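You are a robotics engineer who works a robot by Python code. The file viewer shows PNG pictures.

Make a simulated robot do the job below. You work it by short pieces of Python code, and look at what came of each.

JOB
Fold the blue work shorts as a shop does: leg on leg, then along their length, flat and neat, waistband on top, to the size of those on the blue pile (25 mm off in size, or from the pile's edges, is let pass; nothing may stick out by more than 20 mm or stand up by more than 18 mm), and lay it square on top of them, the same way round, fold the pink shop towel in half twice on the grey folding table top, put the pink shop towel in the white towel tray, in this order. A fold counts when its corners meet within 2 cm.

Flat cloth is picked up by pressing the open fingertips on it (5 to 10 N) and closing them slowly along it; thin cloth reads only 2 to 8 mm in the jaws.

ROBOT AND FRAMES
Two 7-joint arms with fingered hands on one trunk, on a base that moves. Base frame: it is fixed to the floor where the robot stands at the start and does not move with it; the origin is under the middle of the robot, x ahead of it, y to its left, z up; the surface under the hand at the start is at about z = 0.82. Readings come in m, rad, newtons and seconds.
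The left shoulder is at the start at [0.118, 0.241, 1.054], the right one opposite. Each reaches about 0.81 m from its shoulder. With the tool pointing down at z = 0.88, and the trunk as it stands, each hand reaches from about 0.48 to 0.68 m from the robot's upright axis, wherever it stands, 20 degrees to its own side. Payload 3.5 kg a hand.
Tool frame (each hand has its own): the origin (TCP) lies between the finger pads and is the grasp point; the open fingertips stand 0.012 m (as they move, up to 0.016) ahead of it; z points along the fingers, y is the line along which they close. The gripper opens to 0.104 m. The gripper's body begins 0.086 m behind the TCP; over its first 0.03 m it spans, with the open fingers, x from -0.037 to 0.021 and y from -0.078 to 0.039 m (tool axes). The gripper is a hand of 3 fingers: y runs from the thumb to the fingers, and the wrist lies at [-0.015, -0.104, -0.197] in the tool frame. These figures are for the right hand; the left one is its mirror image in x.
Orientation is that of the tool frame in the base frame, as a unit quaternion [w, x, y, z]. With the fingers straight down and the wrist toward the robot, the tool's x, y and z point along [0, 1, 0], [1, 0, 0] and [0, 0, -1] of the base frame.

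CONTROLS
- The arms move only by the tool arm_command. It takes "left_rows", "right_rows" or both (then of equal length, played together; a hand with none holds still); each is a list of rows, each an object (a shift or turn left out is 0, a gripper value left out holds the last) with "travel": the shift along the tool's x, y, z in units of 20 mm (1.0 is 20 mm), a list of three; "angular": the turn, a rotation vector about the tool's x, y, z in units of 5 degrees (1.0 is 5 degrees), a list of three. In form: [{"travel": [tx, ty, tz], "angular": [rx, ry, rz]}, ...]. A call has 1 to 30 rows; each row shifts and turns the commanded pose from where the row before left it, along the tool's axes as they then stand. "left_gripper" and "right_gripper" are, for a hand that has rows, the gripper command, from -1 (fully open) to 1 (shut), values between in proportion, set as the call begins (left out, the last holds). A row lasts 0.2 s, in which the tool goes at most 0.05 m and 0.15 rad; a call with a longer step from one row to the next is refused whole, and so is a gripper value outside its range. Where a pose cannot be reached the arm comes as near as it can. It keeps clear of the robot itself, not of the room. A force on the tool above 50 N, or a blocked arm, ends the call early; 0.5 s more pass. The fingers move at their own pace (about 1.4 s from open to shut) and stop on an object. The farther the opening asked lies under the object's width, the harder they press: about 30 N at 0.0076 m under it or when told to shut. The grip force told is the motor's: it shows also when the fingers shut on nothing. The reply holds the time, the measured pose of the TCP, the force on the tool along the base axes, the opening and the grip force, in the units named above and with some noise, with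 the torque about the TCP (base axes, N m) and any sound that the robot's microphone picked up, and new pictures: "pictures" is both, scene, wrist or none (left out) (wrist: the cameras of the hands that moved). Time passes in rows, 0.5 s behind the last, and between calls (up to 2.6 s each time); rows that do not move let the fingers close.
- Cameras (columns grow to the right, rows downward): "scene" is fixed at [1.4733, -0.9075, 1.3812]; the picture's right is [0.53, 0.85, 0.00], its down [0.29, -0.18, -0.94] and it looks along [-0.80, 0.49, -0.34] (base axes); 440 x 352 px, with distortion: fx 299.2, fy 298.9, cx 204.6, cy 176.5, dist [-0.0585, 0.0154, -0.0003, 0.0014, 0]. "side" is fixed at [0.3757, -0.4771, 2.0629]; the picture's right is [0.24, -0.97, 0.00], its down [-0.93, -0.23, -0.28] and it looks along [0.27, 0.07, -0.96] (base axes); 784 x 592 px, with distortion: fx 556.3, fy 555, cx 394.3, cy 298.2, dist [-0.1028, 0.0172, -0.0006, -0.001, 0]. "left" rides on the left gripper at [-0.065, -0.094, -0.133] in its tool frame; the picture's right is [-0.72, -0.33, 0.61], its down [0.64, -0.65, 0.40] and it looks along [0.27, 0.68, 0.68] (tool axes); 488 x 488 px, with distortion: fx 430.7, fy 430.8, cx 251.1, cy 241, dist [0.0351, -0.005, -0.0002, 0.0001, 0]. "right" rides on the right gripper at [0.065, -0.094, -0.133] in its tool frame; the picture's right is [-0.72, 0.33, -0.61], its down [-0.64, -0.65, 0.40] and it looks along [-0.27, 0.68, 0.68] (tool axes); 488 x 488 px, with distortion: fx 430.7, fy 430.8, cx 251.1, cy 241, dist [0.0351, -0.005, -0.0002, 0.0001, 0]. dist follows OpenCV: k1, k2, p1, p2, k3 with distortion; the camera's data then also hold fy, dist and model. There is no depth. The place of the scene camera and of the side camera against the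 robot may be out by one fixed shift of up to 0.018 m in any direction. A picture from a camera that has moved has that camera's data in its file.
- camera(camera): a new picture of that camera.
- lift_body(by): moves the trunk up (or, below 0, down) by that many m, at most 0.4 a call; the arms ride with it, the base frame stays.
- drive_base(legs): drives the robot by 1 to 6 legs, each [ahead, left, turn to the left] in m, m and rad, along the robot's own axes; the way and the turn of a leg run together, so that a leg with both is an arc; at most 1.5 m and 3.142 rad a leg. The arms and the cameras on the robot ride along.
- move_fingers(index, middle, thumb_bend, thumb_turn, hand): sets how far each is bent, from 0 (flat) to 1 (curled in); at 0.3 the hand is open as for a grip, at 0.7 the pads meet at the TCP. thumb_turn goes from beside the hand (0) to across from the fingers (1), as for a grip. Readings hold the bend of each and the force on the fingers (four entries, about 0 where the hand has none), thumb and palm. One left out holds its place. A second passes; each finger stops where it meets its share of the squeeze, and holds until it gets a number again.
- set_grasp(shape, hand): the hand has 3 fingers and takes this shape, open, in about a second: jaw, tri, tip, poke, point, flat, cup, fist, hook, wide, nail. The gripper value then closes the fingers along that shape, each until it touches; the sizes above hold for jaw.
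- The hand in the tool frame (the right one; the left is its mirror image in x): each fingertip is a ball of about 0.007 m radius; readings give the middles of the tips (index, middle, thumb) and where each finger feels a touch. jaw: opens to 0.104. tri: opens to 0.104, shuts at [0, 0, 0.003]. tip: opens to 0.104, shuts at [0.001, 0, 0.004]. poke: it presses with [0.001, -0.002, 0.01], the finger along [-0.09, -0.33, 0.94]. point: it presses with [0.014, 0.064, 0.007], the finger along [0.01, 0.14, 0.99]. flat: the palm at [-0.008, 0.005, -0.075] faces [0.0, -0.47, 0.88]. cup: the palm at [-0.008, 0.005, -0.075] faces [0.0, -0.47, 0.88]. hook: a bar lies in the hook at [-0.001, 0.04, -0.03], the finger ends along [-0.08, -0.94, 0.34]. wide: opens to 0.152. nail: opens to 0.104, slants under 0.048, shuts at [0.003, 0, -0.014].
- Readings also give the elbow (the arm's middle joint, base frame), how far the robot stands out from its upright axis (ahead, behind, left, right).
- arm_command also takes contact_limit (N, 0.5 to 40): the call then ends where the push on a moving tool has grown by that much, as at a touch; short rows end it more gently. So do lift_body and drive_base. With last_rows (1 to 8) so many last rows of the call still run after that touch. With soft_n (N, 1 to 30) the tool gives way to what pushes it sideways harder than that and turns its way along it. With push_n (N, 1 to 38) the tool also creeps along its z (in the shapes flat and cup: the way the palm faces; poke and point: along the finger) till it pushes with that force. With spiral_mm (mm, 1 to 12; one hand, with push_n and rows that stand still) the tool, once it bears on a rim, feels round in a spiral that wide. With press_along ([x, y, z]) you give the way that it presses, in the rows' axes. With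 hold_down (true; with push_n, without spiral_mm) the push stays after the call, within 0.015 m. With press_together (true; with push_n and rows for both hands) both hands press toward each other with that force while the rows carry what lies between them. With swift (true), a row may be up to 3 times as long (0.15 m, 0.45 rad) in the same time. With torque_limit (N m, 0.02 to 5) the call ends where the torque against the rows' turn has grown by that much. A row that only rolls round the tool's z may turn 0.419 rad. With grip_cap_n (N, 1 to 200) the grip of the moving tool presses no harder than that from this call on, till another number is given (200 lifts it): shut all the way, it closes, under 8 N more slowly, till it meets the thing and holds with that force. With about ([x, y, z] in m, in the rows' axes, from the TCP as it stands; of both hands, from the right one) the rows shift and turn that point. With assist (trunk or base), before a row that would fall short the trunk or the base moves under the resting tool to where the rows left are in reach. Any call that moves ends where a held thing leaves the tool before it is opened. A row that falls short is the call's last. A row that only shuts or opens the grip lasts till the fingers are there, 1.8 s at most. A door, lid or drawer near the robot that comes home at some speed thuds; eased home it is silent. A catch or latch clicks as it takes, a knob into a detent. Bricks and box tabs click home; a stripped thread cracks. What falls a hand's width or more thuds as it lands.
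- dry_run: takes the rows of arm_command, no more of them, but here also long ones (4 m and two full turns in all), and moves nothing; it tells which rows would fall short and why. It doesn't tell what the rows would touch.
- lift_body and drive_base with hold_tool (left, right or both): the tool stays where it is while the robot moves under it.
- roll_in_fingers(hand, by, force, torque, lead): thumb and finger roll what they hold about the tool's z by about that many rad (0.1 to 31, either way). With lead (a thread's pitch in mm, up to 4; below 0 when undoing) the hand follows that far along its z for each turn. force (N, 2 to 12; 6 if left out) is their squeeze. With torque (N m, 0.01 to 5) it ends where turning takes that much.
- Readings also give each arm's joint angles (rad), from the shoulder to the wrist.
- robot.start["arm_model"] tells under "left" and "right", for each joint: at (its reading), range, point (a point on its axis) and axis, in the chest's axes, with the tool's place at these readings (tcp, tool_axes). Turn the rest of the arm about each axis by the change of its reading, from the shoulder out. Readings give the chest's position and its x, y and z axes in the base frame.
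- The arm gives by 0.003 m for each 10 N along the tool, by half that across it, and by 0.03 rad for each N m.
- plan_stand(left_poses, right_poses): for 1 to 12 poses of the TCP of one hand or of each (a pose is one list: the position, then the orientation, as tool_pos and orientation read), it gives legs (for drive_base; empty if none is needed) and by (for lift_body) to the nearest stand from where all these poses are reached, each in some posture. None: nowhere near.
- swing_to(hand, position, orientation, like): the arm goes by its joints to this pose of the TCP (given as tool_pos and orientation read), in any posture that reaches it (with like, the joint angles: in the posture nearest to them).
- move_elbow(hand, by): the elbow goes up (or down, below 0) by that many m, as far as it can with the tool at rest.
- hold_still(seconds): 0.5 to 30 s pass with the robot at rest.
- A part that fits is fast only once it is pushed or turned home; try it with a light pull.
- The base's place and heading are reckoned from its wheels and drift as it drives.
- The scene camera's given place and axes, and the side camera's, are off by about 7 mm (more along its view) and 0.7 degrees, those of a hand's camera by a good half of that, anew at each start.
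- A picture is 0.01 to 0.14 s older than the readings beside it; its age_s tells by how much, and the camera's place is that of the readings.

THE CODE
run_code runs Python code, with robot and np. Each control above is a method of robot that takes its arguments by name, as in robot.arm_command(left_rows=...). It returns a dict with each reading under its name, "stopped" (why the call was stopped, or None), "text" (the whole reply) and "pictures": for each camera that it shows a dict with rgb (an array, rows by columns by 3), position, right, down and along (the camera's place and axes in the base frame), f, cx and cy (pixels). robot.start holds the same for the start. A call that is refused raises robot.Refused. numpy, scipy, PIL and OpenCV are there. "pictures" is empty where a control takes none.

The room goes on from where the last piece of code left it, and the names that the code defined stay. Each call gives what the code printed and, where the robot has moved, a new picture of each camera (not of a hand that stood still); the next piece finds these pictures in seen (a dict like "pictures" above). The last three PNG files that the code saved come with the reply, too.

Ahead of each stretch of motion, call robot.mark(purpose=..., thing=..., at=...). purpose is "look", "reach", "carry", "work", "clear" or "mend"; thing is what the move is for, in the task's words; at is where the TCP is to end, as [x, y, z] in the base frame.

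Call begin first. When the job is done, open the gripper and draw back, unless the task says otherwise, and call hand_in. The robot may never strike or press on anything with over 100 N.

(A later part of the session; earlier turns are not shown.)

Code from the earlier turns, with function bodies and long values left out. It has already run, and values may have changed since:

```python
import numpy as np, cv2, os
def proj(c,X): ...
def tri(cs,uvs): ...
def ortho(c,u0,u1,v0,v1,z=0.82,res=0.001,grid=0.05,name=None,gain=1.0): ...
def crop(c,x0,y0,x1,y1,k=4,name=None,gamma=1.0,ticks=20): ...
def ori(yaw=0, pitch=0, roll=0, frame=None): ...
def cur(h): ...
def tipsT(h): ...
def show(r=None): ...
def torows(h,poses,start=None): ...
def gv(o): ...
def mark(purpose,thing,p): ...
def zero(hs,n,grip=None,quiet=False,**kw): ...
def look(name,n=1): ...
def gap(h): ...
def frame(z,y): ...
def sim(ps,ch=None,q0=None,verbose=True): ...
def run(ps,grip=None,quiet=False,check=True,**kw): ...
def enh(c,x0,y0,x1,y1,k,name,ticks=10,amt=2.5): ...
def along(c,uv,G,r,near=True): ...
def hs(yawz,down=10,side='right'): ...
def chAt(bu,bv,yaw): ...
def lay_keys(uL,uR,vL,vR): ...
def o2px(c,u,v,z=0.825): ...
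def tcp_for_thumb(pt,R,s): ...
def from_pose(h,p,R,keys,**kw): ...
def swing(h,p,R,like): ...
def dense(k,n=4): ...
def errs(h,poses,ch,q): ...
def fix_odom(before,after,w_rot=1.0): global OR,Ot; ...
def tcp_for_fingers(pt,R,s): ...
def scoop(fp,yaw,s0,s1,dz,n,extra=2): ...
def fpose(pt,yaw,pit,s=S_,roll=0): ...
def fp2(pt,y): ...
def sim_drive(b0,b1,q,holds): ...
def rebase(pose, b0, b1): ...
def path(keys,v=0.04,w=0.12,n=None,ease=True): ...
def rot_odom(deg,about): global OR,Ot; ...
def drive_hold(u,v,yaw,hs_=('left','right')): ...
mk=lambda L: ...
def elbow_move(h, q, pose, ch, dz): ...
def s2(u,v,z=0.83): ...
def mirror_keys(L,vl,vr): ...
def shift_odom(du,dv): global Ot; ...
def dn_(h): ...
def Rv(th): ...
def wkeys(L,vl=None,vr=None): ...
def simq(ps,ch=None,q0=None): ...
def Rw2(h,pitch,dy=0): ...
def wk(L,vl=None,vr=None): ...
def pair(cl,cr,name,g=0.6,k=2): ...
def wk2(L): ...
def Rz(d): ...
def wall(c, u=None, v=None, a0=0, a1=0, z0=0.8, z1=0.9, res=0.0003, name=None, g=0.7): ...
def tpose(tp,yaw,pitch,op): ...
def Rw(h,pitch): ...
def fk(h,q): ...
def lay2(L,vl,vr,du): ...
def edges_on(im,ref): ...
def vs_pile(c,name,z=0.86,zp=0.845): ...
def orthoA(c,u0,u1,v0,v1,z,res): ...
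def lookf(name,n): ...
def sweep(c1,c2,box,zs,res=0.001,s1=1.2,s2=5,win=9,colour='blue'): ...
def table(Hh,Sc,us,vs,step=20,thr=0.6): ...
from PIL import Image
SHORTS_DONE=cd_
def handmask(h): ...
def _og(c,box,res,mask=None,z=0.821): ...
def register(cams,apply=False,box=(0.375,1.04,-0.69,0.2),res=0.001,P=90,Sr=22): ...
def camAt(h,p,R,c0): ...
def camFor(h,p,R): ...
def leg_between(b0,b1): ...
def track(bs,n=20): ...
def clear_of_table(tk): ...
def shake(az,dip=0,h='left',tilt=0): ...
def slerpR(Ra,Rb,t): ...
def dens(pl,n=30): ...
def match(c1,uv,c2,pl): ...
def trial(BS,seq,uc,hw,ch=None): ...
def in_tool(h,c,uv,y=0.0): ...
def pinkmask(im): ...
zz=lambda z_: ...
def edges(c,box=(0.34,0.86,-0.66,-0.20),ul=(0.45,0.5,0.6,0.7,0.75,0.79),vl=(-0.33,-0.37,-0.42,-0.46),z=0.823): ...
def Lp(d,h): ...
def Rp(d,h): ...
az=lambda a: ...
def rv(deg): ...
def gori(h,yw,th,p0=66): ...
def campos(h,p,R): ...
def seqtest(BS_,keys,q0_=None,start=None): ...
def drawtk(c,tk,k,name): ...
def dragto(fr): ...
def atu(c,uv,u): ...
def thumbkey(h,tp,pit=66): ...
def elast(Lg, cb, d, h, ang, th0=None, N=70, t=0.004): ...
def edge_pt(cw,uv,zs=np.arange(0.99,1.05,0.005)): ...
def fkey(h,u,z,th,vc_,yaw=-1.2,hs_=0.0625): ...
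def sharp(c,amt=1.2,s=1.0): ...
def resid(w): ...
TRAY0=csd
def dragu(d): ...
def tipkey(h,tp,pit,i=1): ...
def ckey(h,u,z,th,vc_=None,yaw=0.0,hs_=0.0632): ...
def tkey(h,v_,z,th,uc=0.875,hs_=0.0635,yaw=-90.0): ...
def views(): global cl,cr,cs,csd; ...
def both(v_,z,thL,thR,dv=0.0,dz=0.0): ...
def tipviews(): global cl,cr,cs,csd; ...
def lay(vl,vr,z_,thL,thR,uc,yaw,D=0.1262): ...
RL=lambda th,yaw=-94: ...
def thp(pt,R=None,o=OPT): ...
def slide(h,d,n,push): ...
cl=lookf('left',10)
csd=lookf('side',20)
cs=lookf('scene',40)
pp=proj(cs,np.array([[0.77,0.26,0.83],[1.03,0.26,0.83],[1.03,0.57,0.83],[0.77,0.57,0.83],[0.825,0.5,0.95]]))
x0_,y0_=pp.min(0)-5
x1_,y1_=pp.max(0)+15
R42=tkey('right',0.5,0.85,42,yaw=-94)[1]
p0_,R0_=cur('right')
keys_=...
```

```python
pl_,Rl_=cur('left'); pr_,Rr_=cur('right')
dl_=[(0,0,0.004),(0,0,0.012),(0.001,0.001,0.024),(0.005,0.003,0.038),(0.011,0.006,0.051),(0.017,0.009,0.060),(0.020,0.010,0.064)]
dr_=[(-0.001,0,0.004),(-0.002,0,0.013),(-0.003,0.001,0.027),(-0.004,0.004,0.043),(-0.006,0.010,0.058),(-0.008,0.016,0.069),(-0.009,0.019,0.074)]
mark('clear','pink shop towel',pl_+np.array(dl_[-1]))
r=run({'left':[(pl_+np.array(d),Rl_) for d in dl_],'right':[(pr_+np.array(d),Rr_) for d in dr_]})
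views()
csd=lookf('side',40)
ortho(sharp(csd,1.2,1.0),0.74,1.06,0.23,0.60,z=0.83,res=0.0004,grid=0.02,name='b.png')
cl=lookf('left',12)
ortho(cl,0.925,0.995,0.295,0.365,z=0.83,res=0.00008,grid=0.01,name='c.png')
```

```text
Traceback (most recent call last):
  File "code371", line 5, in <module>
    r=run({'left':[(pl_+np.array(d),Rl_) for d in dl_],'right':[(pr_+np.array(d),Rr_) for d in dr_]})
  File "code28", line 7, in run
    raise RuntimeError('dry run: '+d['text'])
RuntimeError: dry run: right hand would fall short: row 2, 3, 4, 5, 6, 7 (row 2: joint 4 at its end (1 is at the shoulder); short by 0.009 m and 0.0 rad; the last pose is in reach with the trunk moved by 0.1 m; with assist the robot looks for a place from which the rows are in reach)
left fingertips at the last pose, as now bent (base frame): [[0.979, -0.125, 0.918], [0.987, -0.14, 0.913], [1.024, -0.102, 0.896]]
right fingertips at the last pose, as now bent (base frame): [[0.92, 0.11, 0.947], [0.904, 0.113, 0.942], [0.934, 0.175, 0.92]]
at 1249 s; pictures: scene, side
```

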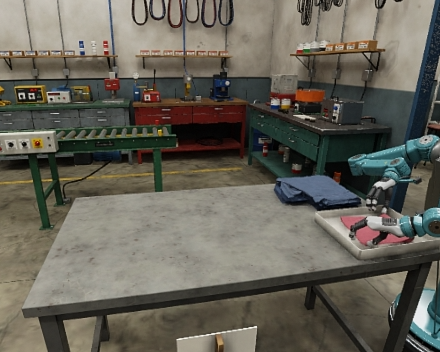

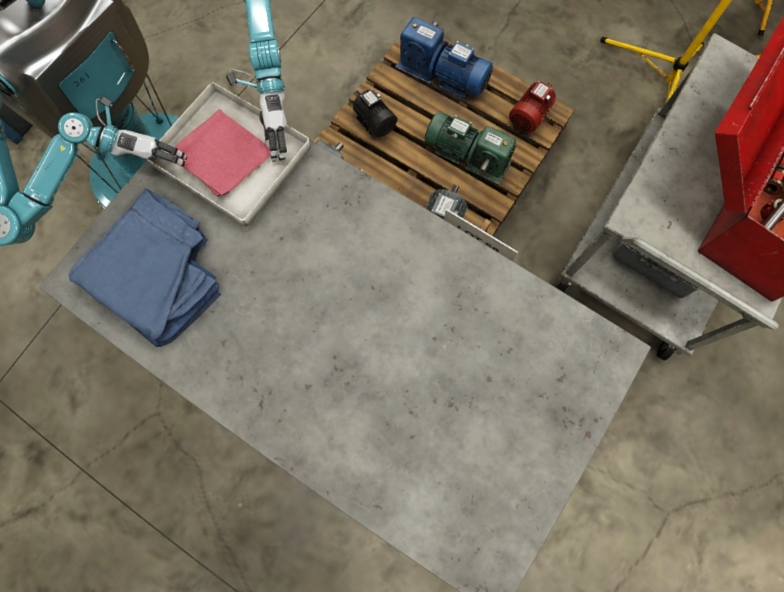

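```python
pl_,Rl_=cur('left'); pr_,Rr_=cur('right')
def mkR(th,dv,du):
    Re=tkey('right',0.5,0.85,th,yaw=-94)[1]
    zs=[0.004,0.013,0.027,0.043,0.058,0.069,0.074]
    fs=[0.05,0.18,0.36,0.58,0.78,0.93,1.0]
    return [(pr_+np.array([du*f,dv*f,z_]),slerpR(Rr_,Re,f)) for z_,f in zip(zs,fs)]
for th,dv,du in [(48,0,0),(52,0,0),(55,0,0),(50,-0.015,0),(55,-0.01,0),(48,-0.02,0)]:
    ps_=mkR(th,dv,du)
    d=robot.dry_run(right_rows=torows('right',ps_))
    print(th,dv,du,d['text'][:160].replace('\n',' | '))
    print('  thumb',[tuple((p+R@np.array([0,-0.0355,0.003])).round(3)) for p,R in ps_][::2])
```

```text
48 0 0 every row is in reach | right fingertips at the last pose, as now bent (base frame): [[0.92, 0.088, 0.944], [0.904, 0.092, 0.939], [0.935, 0.155, 0.923]]
  thumb [(np.float64(0.796), np.float64(0.536), np.float64(0.852)), (np.float64(0.796), np.float64(0.536), np.float64(0.876)), (np.float64(0.796), np.float64(0.537), np.float64(0.908)), (np.float64(0.796), np.float64(0.537), np.float64(0.925))]
52 0 0 every row is in reach | right fingertips at the last pose, as now bent (base frame): [[0.92, 0.088, 0.942], [0.904, 0.091, 0.936], [0.935, 0.156, 0.926]]
  thumb [(np.float64(0.796), np.float64(0.536), np.float64(0.852)), (np.float64(0.796), np.float64(0.536), np.float64(0.877)), (np.float64(0.796), np.float64(0.537), np.float64(0.91)), (np.float64(0.796), np.float64(0.538), np.float64(0.927))]
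55 0 0 every row is in reach | right fingertips at the last pose, as now bent (base frame): [[0.92, 0.087, 0.94], [0.904, 0.091, 0.934], [0.935, 0.156, 0.928]]
  thumb [(np.float64(0.796), np.float64(0.536), np.float64(0.852)), (np.float64(0.796), np.float64(0.537), np.float64(0.877)), (np.float64(0.796), np.float64(0.538), np.float64(0.911)), (np.float64(0.796), np.float64(0.538), np.float64(0.929))]
50 -0.015 0 every row is in reach | right fingertips at the last pose, as now bent (base frame): [[0.913, 0.074, 0.943], [0.898, 0.078, 0.937], [0.928, 0.142, 0.925]]
  thumb [(np.float64(0.796), np.float64(0.535), np.float64(0.852)), (np.float64(0.796), np.float64(0.531), np.float64(0.876)), (np.float64(0.796), np.float64(0.525), np.float64(0.909)), (np.float64(0.796), np.float64(0.522), np.float64(0.926))]
55 -0.01 0 every row is in reach | right fingertips at the last pose, as now bent (base frame): [[0.915, 0.079, 0.94], [0.9, 0.083, 0.934], [0.931, 0.147, 0.928]]
  thumb [(np.float64(0.796), np.float64(0.535), np.float64(0.852)), (np.float64(0.796), np.float64(0.533), np.float64(0.877)), (np.float64(0.796), np.float64(0.53), np.float64(0.911)), (np.float64(0.796), np.float64(0.528), np.float64(0.929))]
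48 -0.02 0 every row is in reach | right fingertips at the last pose, as now bent (base frame): [[0.911, 0.07, 0.944], [0.896, 0.073, 0.939], [0.926, 0.137, 0.923]]
  thumb [(np.float64(0.796), np.float64(0.535), np.float64(0.852)), (np.float64(0.796), np.float64(0.529), np.float64(0.876)), (np.float64(0.796), np.float64(0.521), np.float64(0.908)), (np.float64(0.796), np.float64(0.517), np.float64(0.925))]
at 1249 s; pictures: scene, side
```

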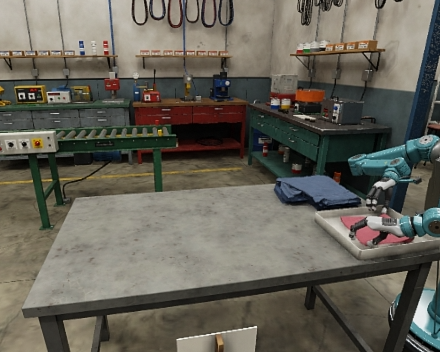

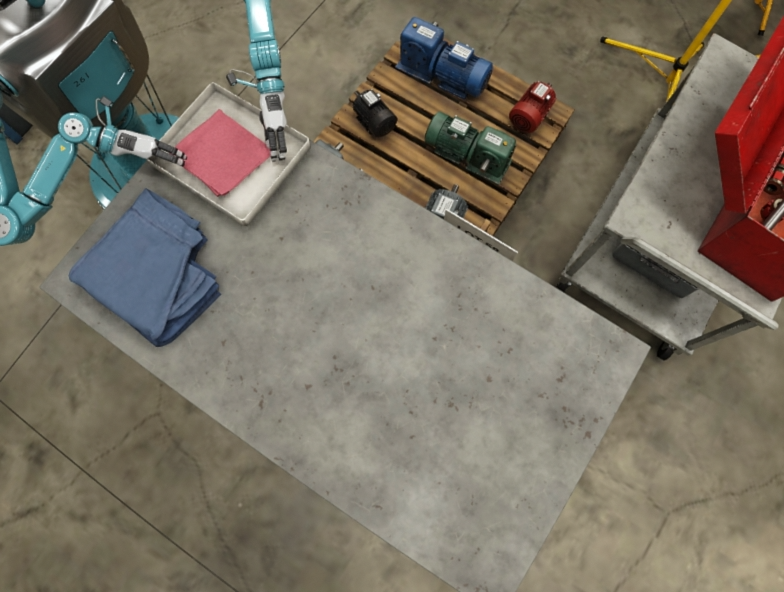

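```python
dl_=[(0,0,0.004),(0,0,0.012),(0.001,0.001,0.024),(0.005,0.003,0.038),(0.011,0.006,0.051),(0.017,0.009,0.060),(0.020,0.010,0.064)]
mark('clear','pink shop towel',pl_+np.array(dl_[-1]))
r=run({'left':[(pl_+np.array(d),Rl_) for d in dl_],'right':mkR(50,-0.004,-0.002)})
views()
csd=lookf('side',40)
ortho(sharp(csd,1.2,1.0),0.74,1.06,0.23,0.60,z=0.83,res=0.0004,grid=0.02,name='b.png')
cl=lookf('left',12)
ortho(cl,0.925,0.995,0.295,0.365,z=0.83,res=0.00008,grid=0.01,name='c.png')
```

```text
left [0.9758 0.3242 0.909 ] [-120.4   21.7  -17.6] F [-0.5 -0.7  0.4] open 0.0405 grip 0.0 ff [0.0, 0.0, 0.1, 0.0, 0.1, 0.1] elb [1.3  0.64 1.02]
right [0.7979 0.5017 0.9364] [-82.1  14.   18.9] F [1.  0.2 0.5] open 0.0549 grip 0.0 ff [0.0, 0.0, 0.1, 0.0, 0.0, 0.0] elb [0.45 0.65 0.97]
t 1250.6 base [  0.871   0.995 -89.741] chest [0.8697 0.8932 1.0573]
at 1251 s; pictures: scene, right, left, side, a.png, b.png, c.png
```

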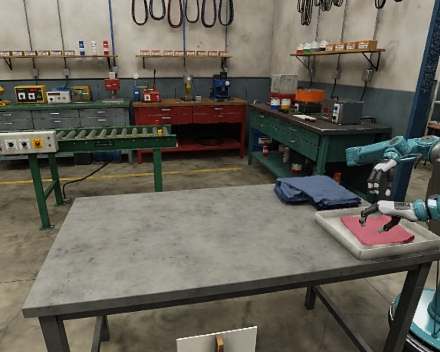

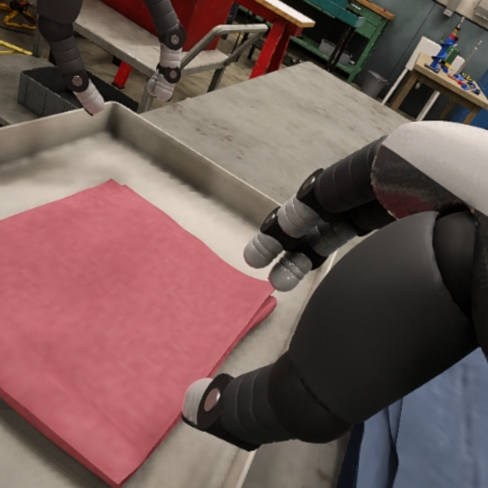

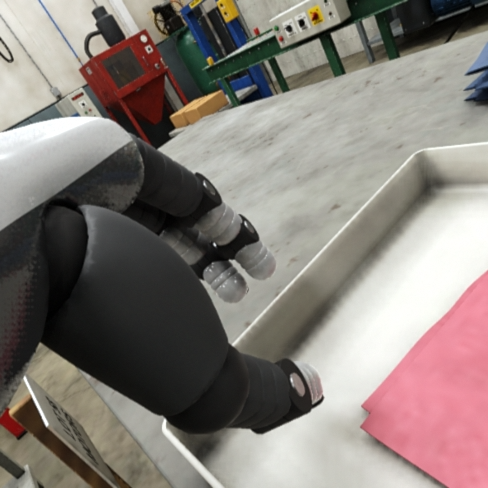

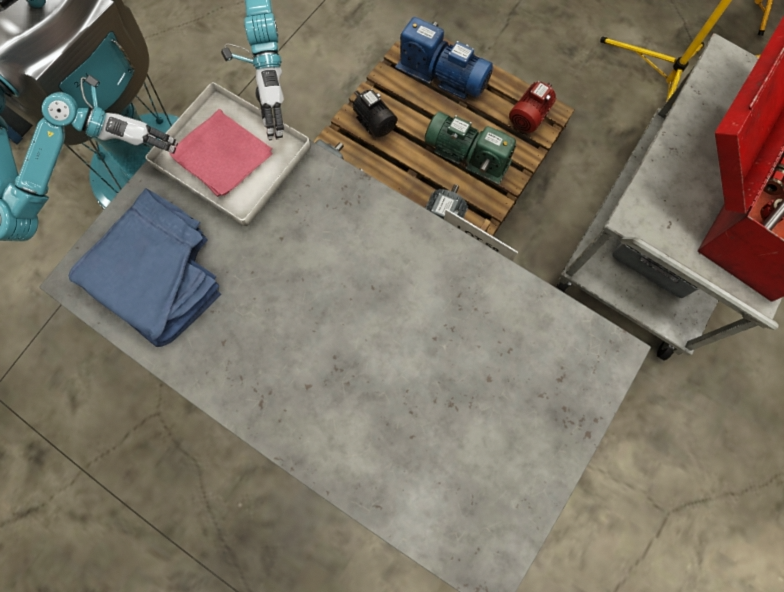

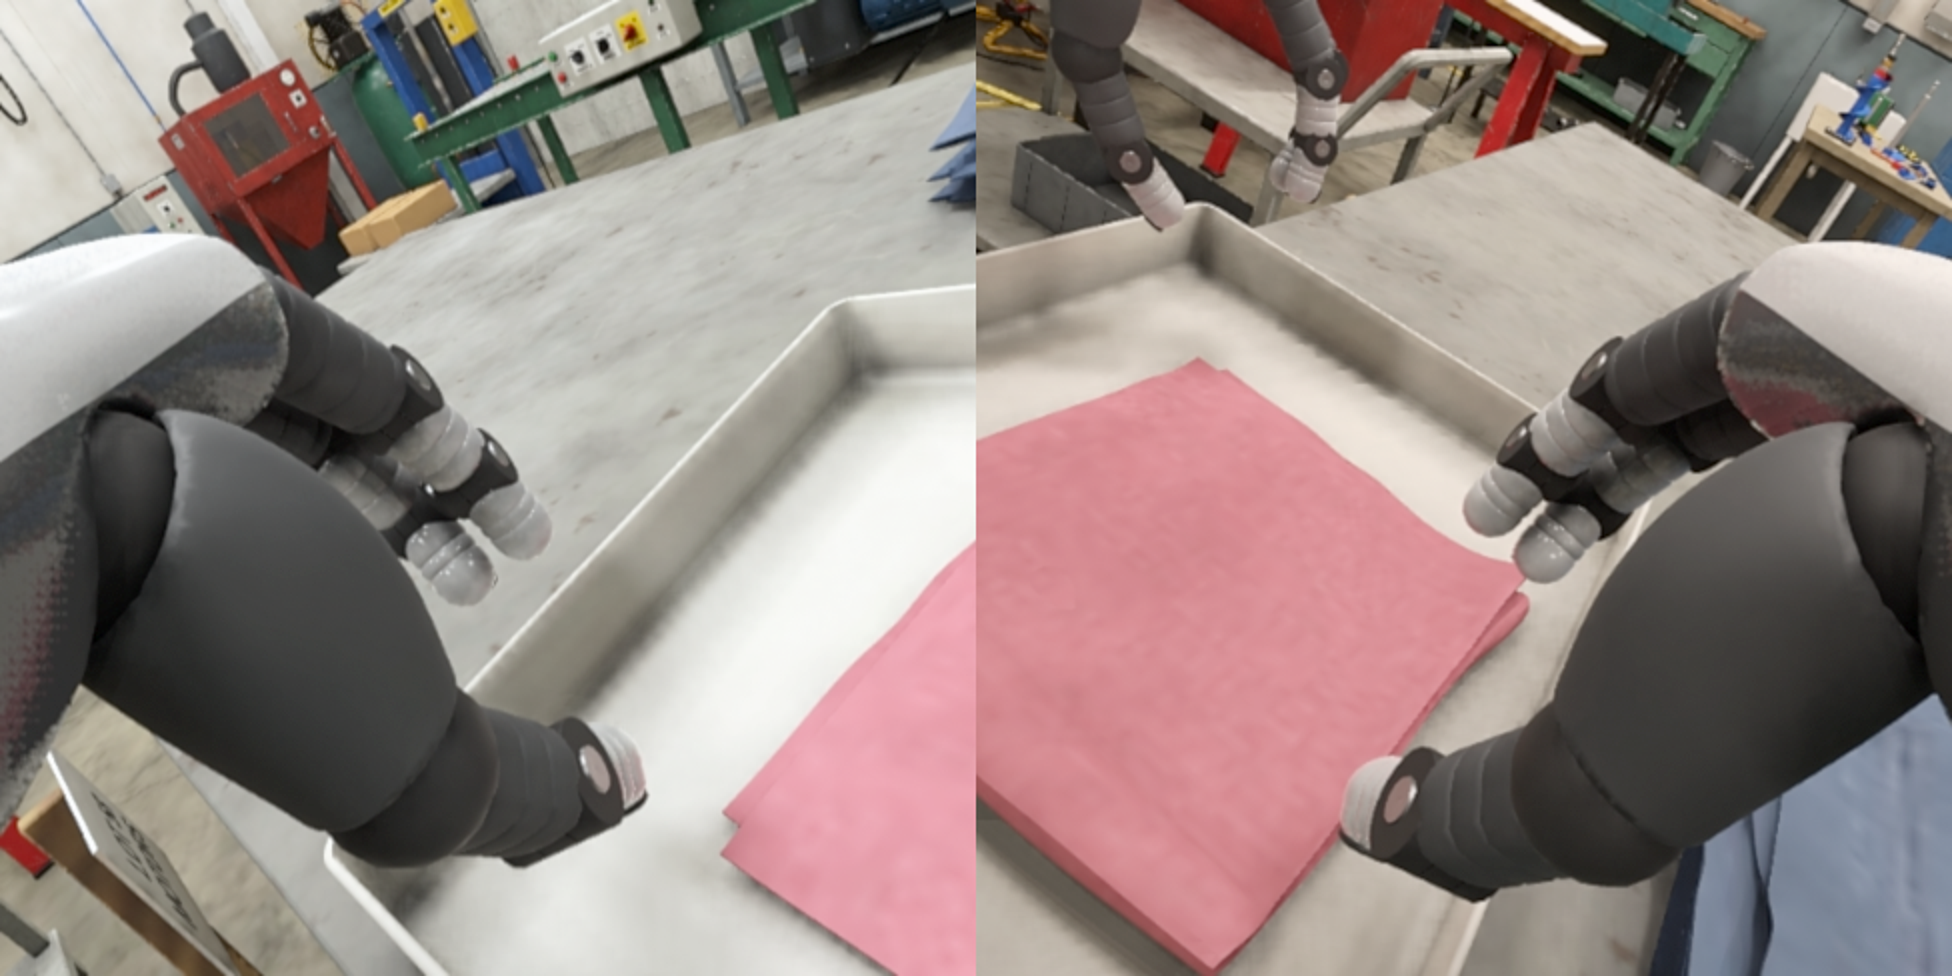

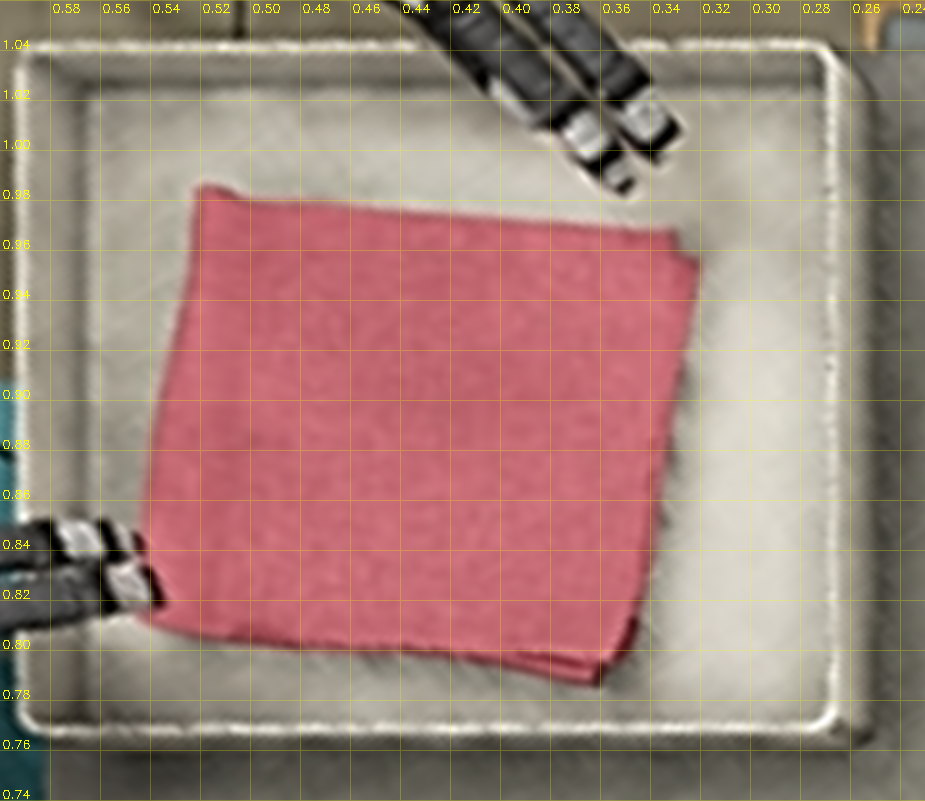

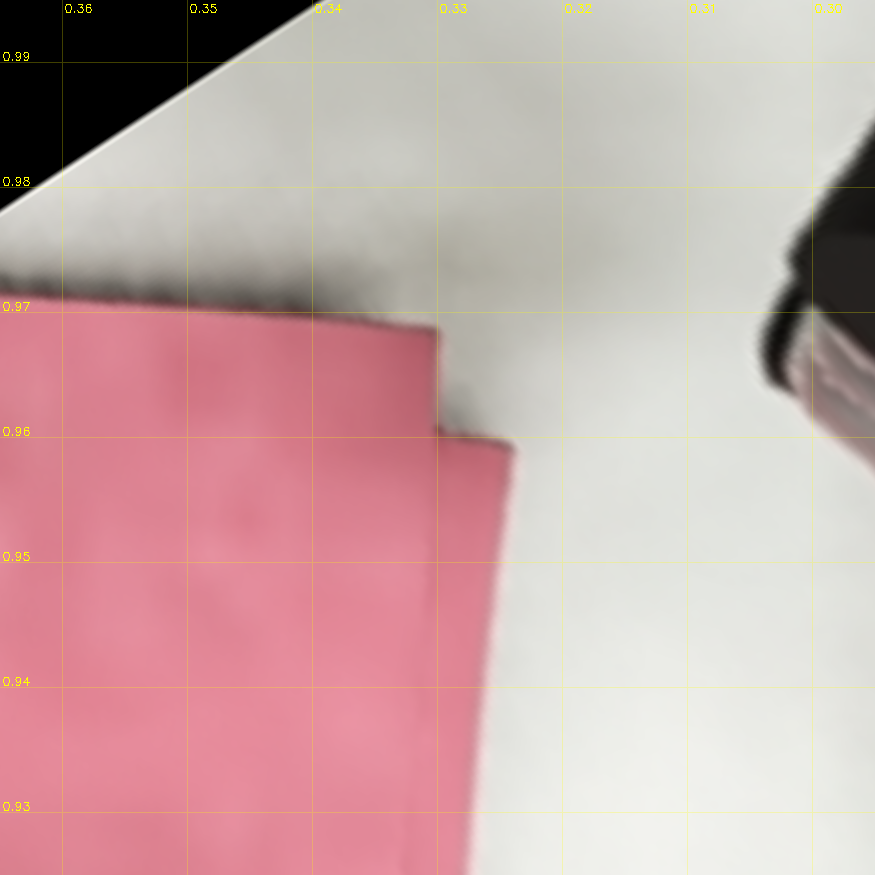

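```python
cr=lookf('right',20); cs=lookf('scene',60); csd=lookf('side',60)
crop(cr,220,240,310,350,k=9,name='a.png',gamma=1.0,ticks=10)
crop(sharp(cs,1.0,1.0),330,208,425,252,k=18,name='b.png',ticks=5)
crop(sharp(csd,1.0,1.0),165,100,280,205,k=10,name='c.png',ticks=5)
```

```text
at 1251 s; pictures: a.png, b.png, c.png
```

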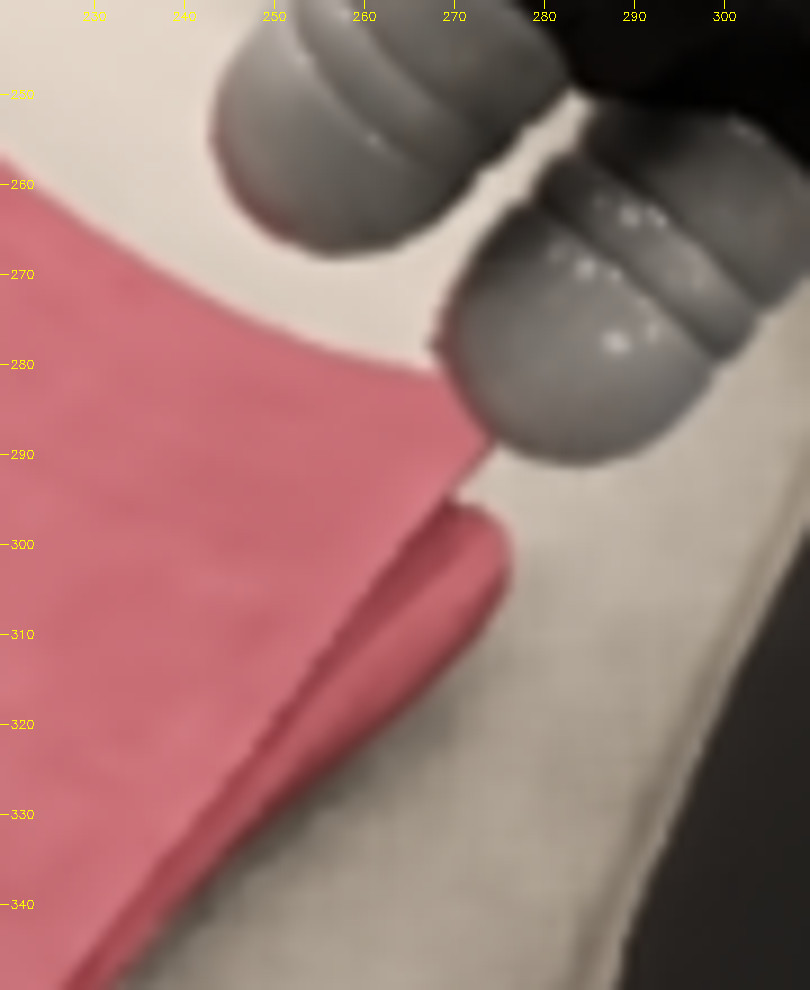

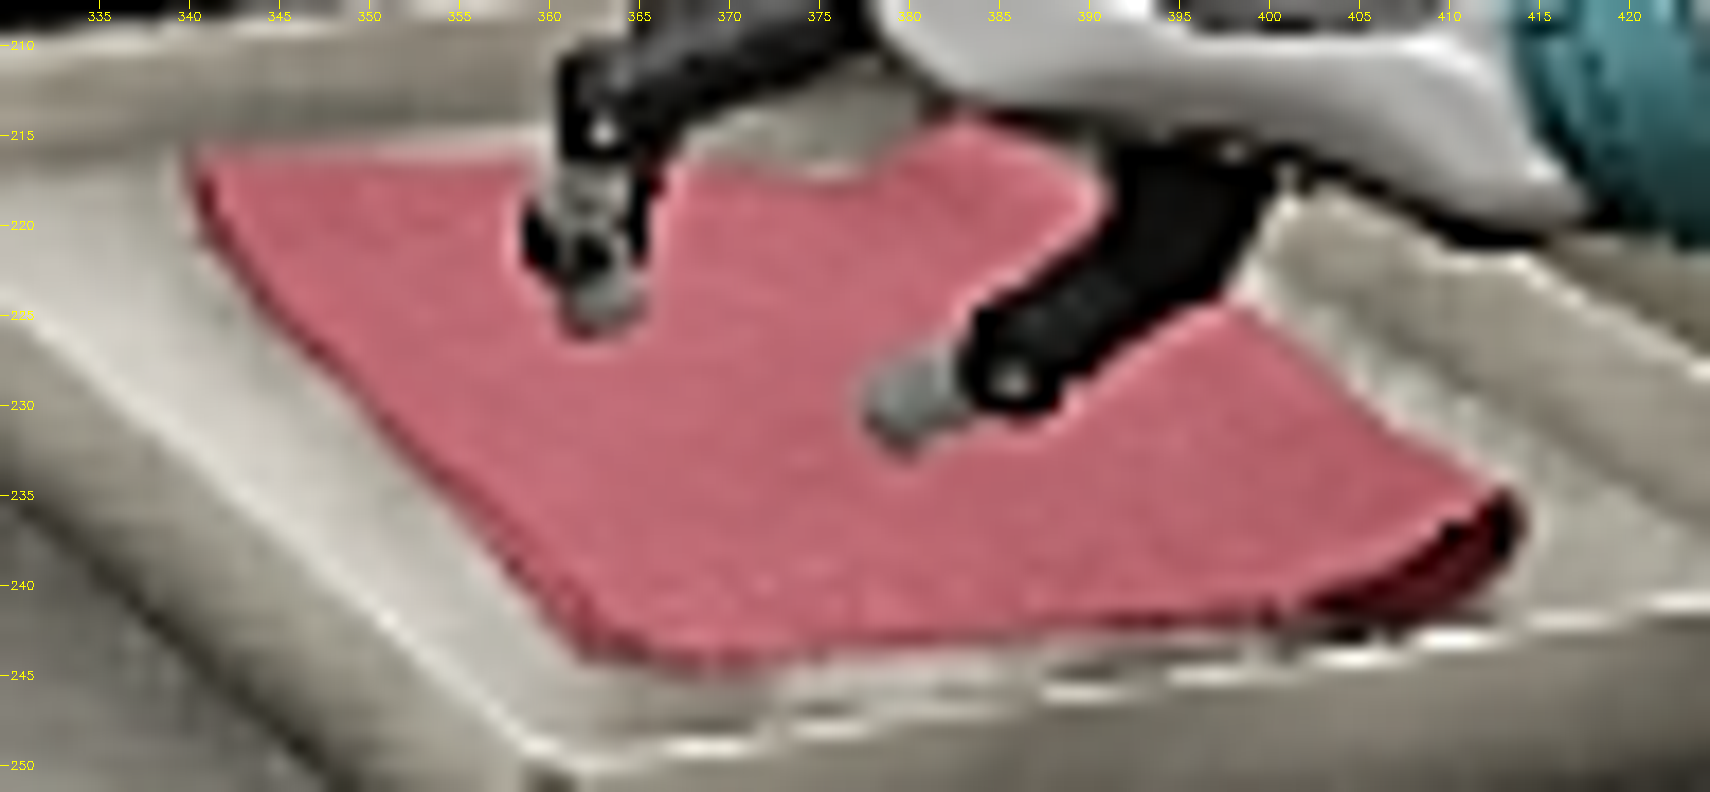

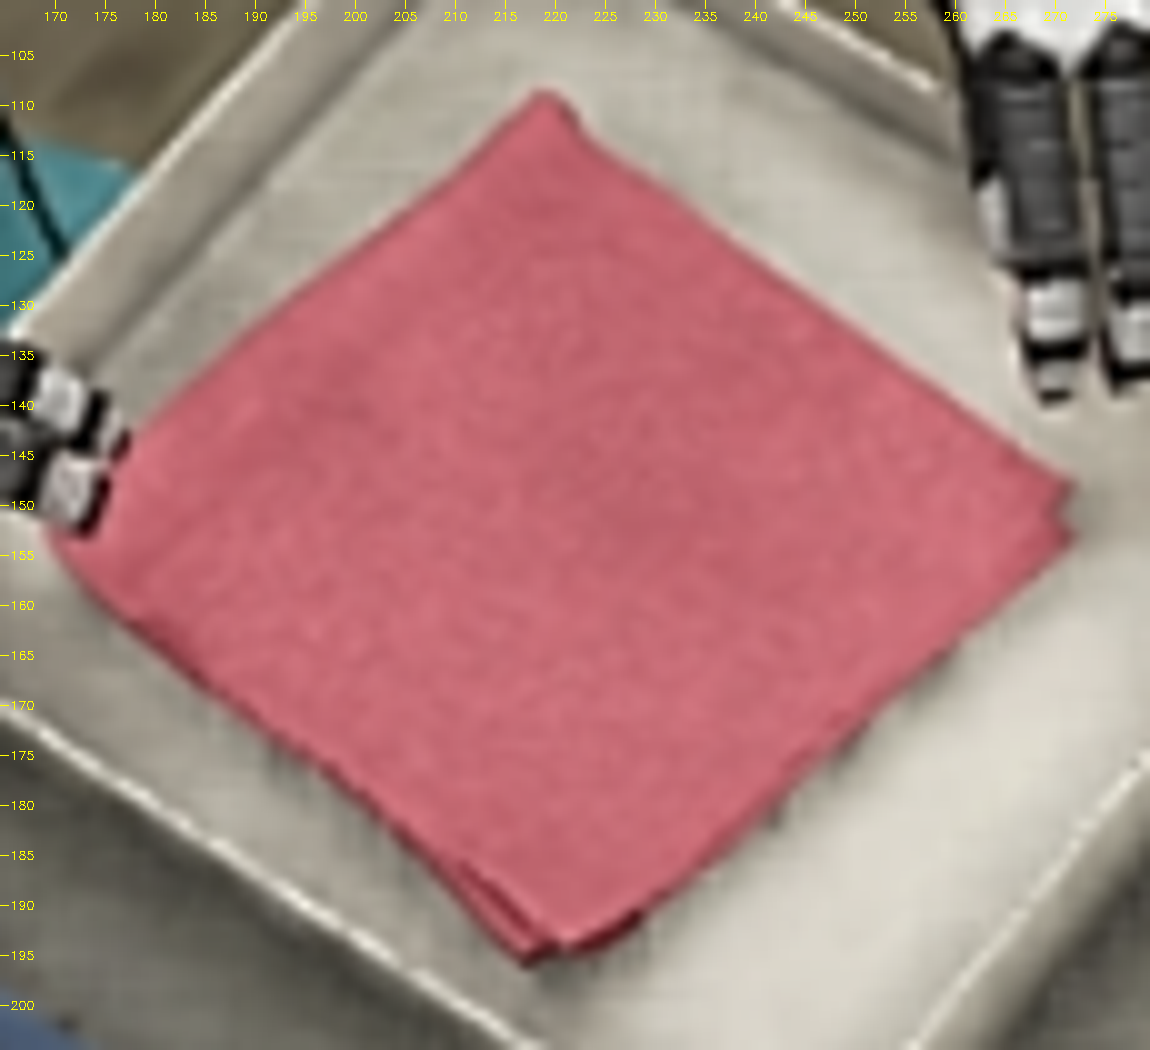

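```python
for nm,a,b,c in [('top',(279,282.5),(221.5,193.3),(340.2,215.7)),('low',(275,299),(217,195.5),None)]:
    print(nm,'cr+side',tri([cr,csd],[a,b]))
    if c: print(nm,'side+scene',tri([csd,cs],[b,c]),'cr+scene',tri([cr,cs],[a,c]))
cl=lookf('left',20)
crop(cl,340,380,420,460,k=11,name='a.png',ticks=10)
crop(cr,85,160,165,230,k=12,name='b.png',ticks=10)
print('crease L',tri([csd,cs],[(219,108.3),(413.3,234.3)]))
print('vertex',tri([csd,cs],[(169,153),(383,213.5)]))
# scene picture along the open edges
crop(sharp(cs,1.3,1.0),335,210,385,252,k=24,name='c.png',gamma=0.9,ticks=5)
```

```text
top cr+side (array([0.7944, 0.3476, 0.8465]), [0.0002, 0.0002])
top side+scene (array([0.7941, 0.3475, 0.8459]), [0.0005, 0.0005]) cr+scene (array([0.7945, 0.3467, 0.846 ]), [0.0, 0.0])
low cr+side (array([0.7879, 0.358 , 0.8377]), [0.0025, 0.0025])
crease L (array([0.9782, 0.5062, 0.8513]), [0.0003, 0.0003])
vertex (array([0.808 , 0.5328, 0.844 ]), [0.0014, 0.0014])
at 1251 s; pictures: a.png, b.png, c.png
```

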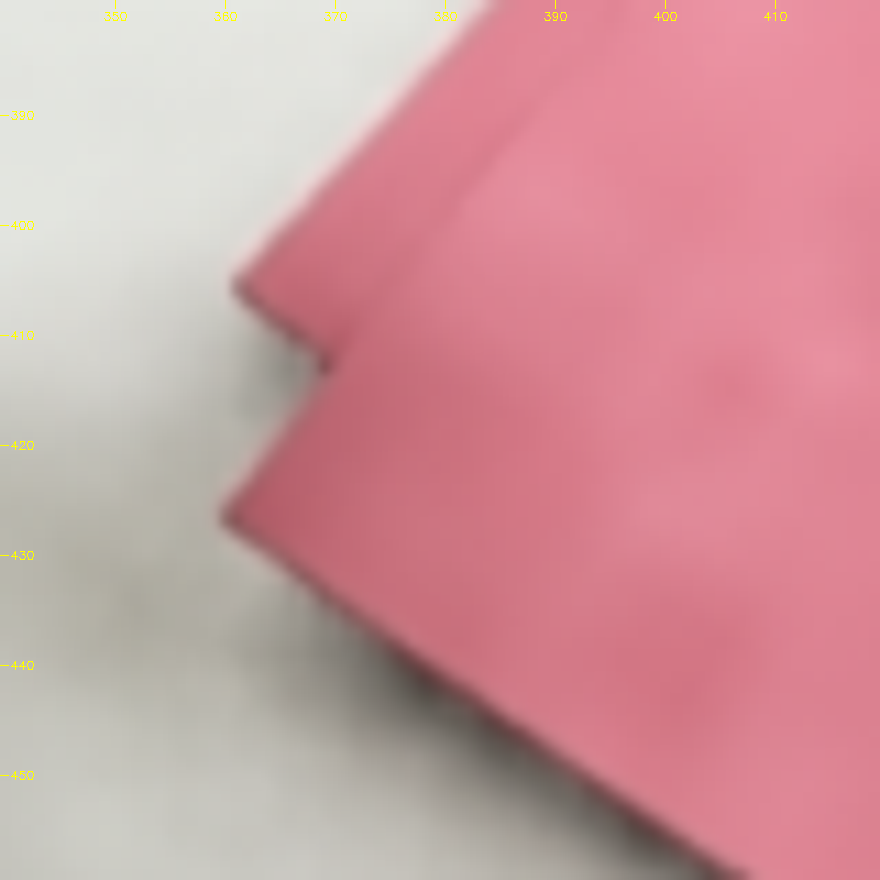

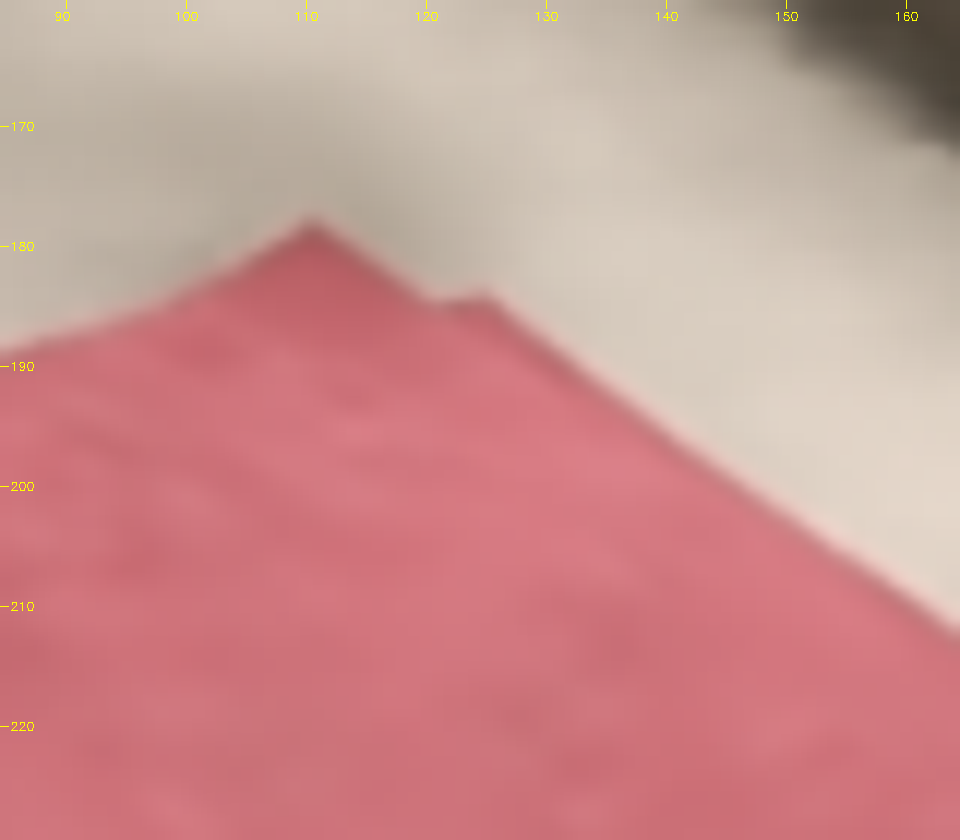

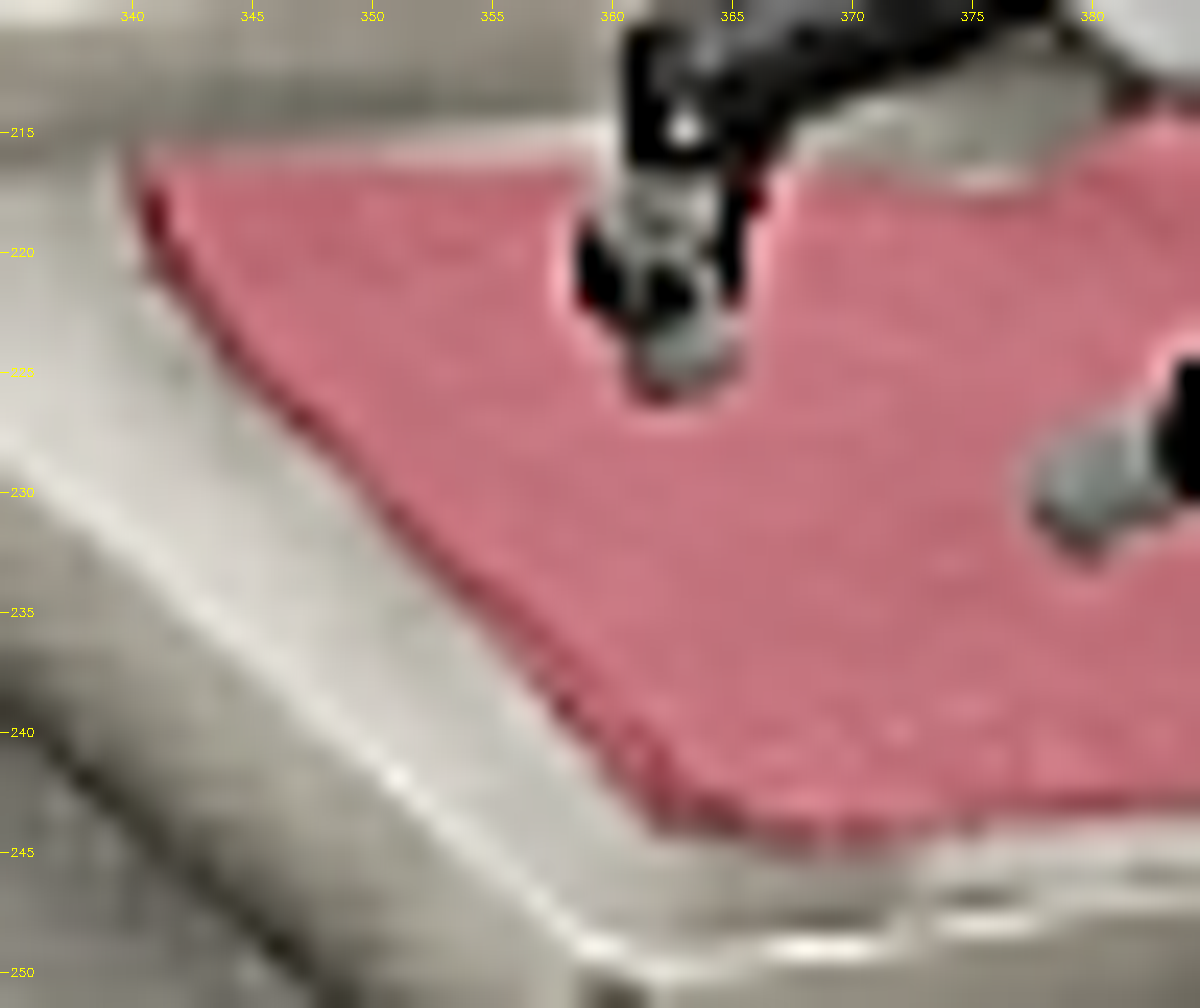

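```python
pl_,Rl_=cur('left'); pr_,Rr_=cur('right')
cands=[((1.05,0.47,1.02),ori(-105,22,0),(0.70,0.48,1.04),ori(-80,15,0)),
       ((1.05,0.46,1.02),Rl_,(0.72,0.47,1.04),Rr_),
       ((1.05,0.46,1.02),Rl_,(0.74,0.46,1.05),Rr_)]
for a,Ra,b,Rb in cands:
    ps_=path({'left':[(np.array(a),Ra)],'right':[(np.array(b),Rb)]},v=0.035)
    d=robot.dry_run(left_rows=torows('left',ps_['left']),right_rows=torows('right',ps_['right']))
    print(len(ps_['left']),d['text'][:300].replace('\n',' | '))
```

```text
7 every row is in reach | left fingertips at the last pose, as now bent (base frame): [[1.112, -0.033, 1.027], [1.125, -0.044, 1.026], [1.15, 0.003, 1.006]] | right fingertips at the last pose, as now bent (base frame): [[0.818, 0.107, 1.044], [0.802, 0.112, 1.044], [0.831, 0.175, 1.027]]
7 every row is in reach | left fingertips at the last pose, as now bent (base frame): [[1.104, -0.034, 1.028], [1.112, -0.049, 1.023], [1.15, -0.01, 1.006]] | right fingertips at the last pose, as now bent (base frame): [[0.832, 0.09, 1.046], [0.816, 0.094, 1.04], [0.847, 0.157, 1.028]]
7 every row is in reach | left fingertips at the last pose, as now bent (base frame): [[1.104, -0.034, 1.028], [1.112, -0.049, 1.023], [1.15, -0.01, 1.006]] | right fingertips at the last pose, as now bent (base frame): [[0.846, 0.072, 1.056], [0.83, 0.076, 1.051], [0.861, 0.139, 1.038]]
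at 1251 s; pictures: scene, side
```

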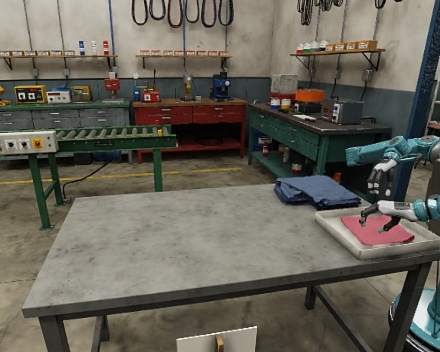

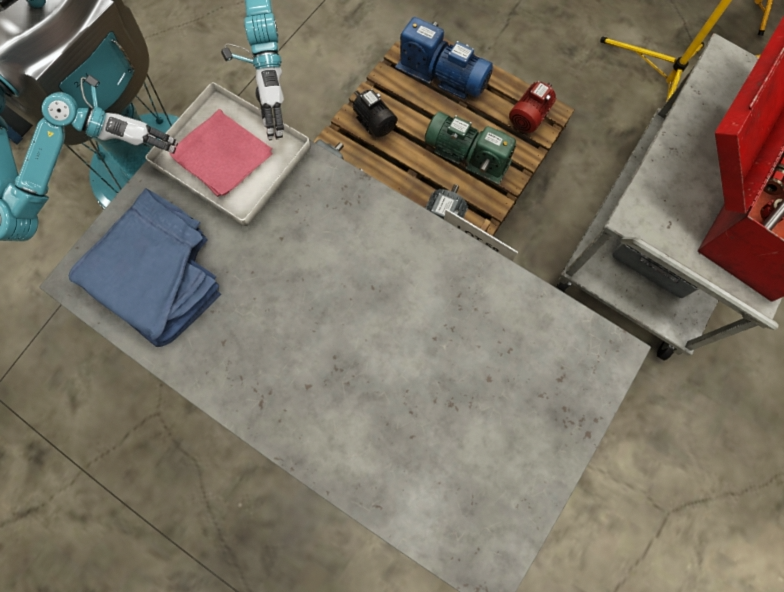

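```python
a,Ra,b,Rb=cands[2]
ps_=path({'left':[(np.array(a),Ra)],'right':[(np.array(b),Rb)]},v=0.035)
mark('clear','pink shop towel',np.array(a))
r=run(ps_,grip={'left':-1,'right':-1})
csd=lookf('side',40); cs=lookf('scene',40)
ortho(sharp(csd,1.2,1.0),0.36,1.08,0.12,0.62,z=0.845,res=0.0006,grid=0.04,name='a.png')
def _rgb(c): return c['rgb'] if isinstance(c,dict) else c
A_=_rgb(csd)[70:360,30:330].astype(float); B_=_rgb(SHORTS_DONE)[70:360,30:330].astype(float); C_=_rgb(TRAY0)[70:360,30:330].astype(float)
im=np.hstack([A_,np.clip(np.abs(A_-B_)*3,0,255),np.clip(np.abs(A_-C_)*3,0,255)]).astype(np.uint8)
Image.fromarray(im).resize((1800,580),Image.BICUBIC).save('b.png')
crop(sharp(cs,1.0,1.0),265,165,439,265,k=10,name='c.png',ticks=0)
```

```text
left [1.0507 0.461  1.0197] [-120.3   21.8  -17.6] F [ 0.5  0.3 -0.8] open 0.0971 grip 0.0 ff [0.0, 0.0, 0.1, 0.0, 0.0, 0.0] elb [1.39 0.75 1.06]
right [0.7394 0.4603 1.0501] [-82.1  14.   18.9] F [0.8 0.5 0.6] open 0.0972 grip 0.0 ff [0.0, 0.0, 0.0, 0.1, 0.0, 0.0] elb [0.42 0.65 1.04]
t 1252.4 base [  0.871   0.995 -89.741] chest [0.8698 0.8921 1.0578]
at 1309 s; pictures: scene, right, left, side, a.png, b.png, c.png
```

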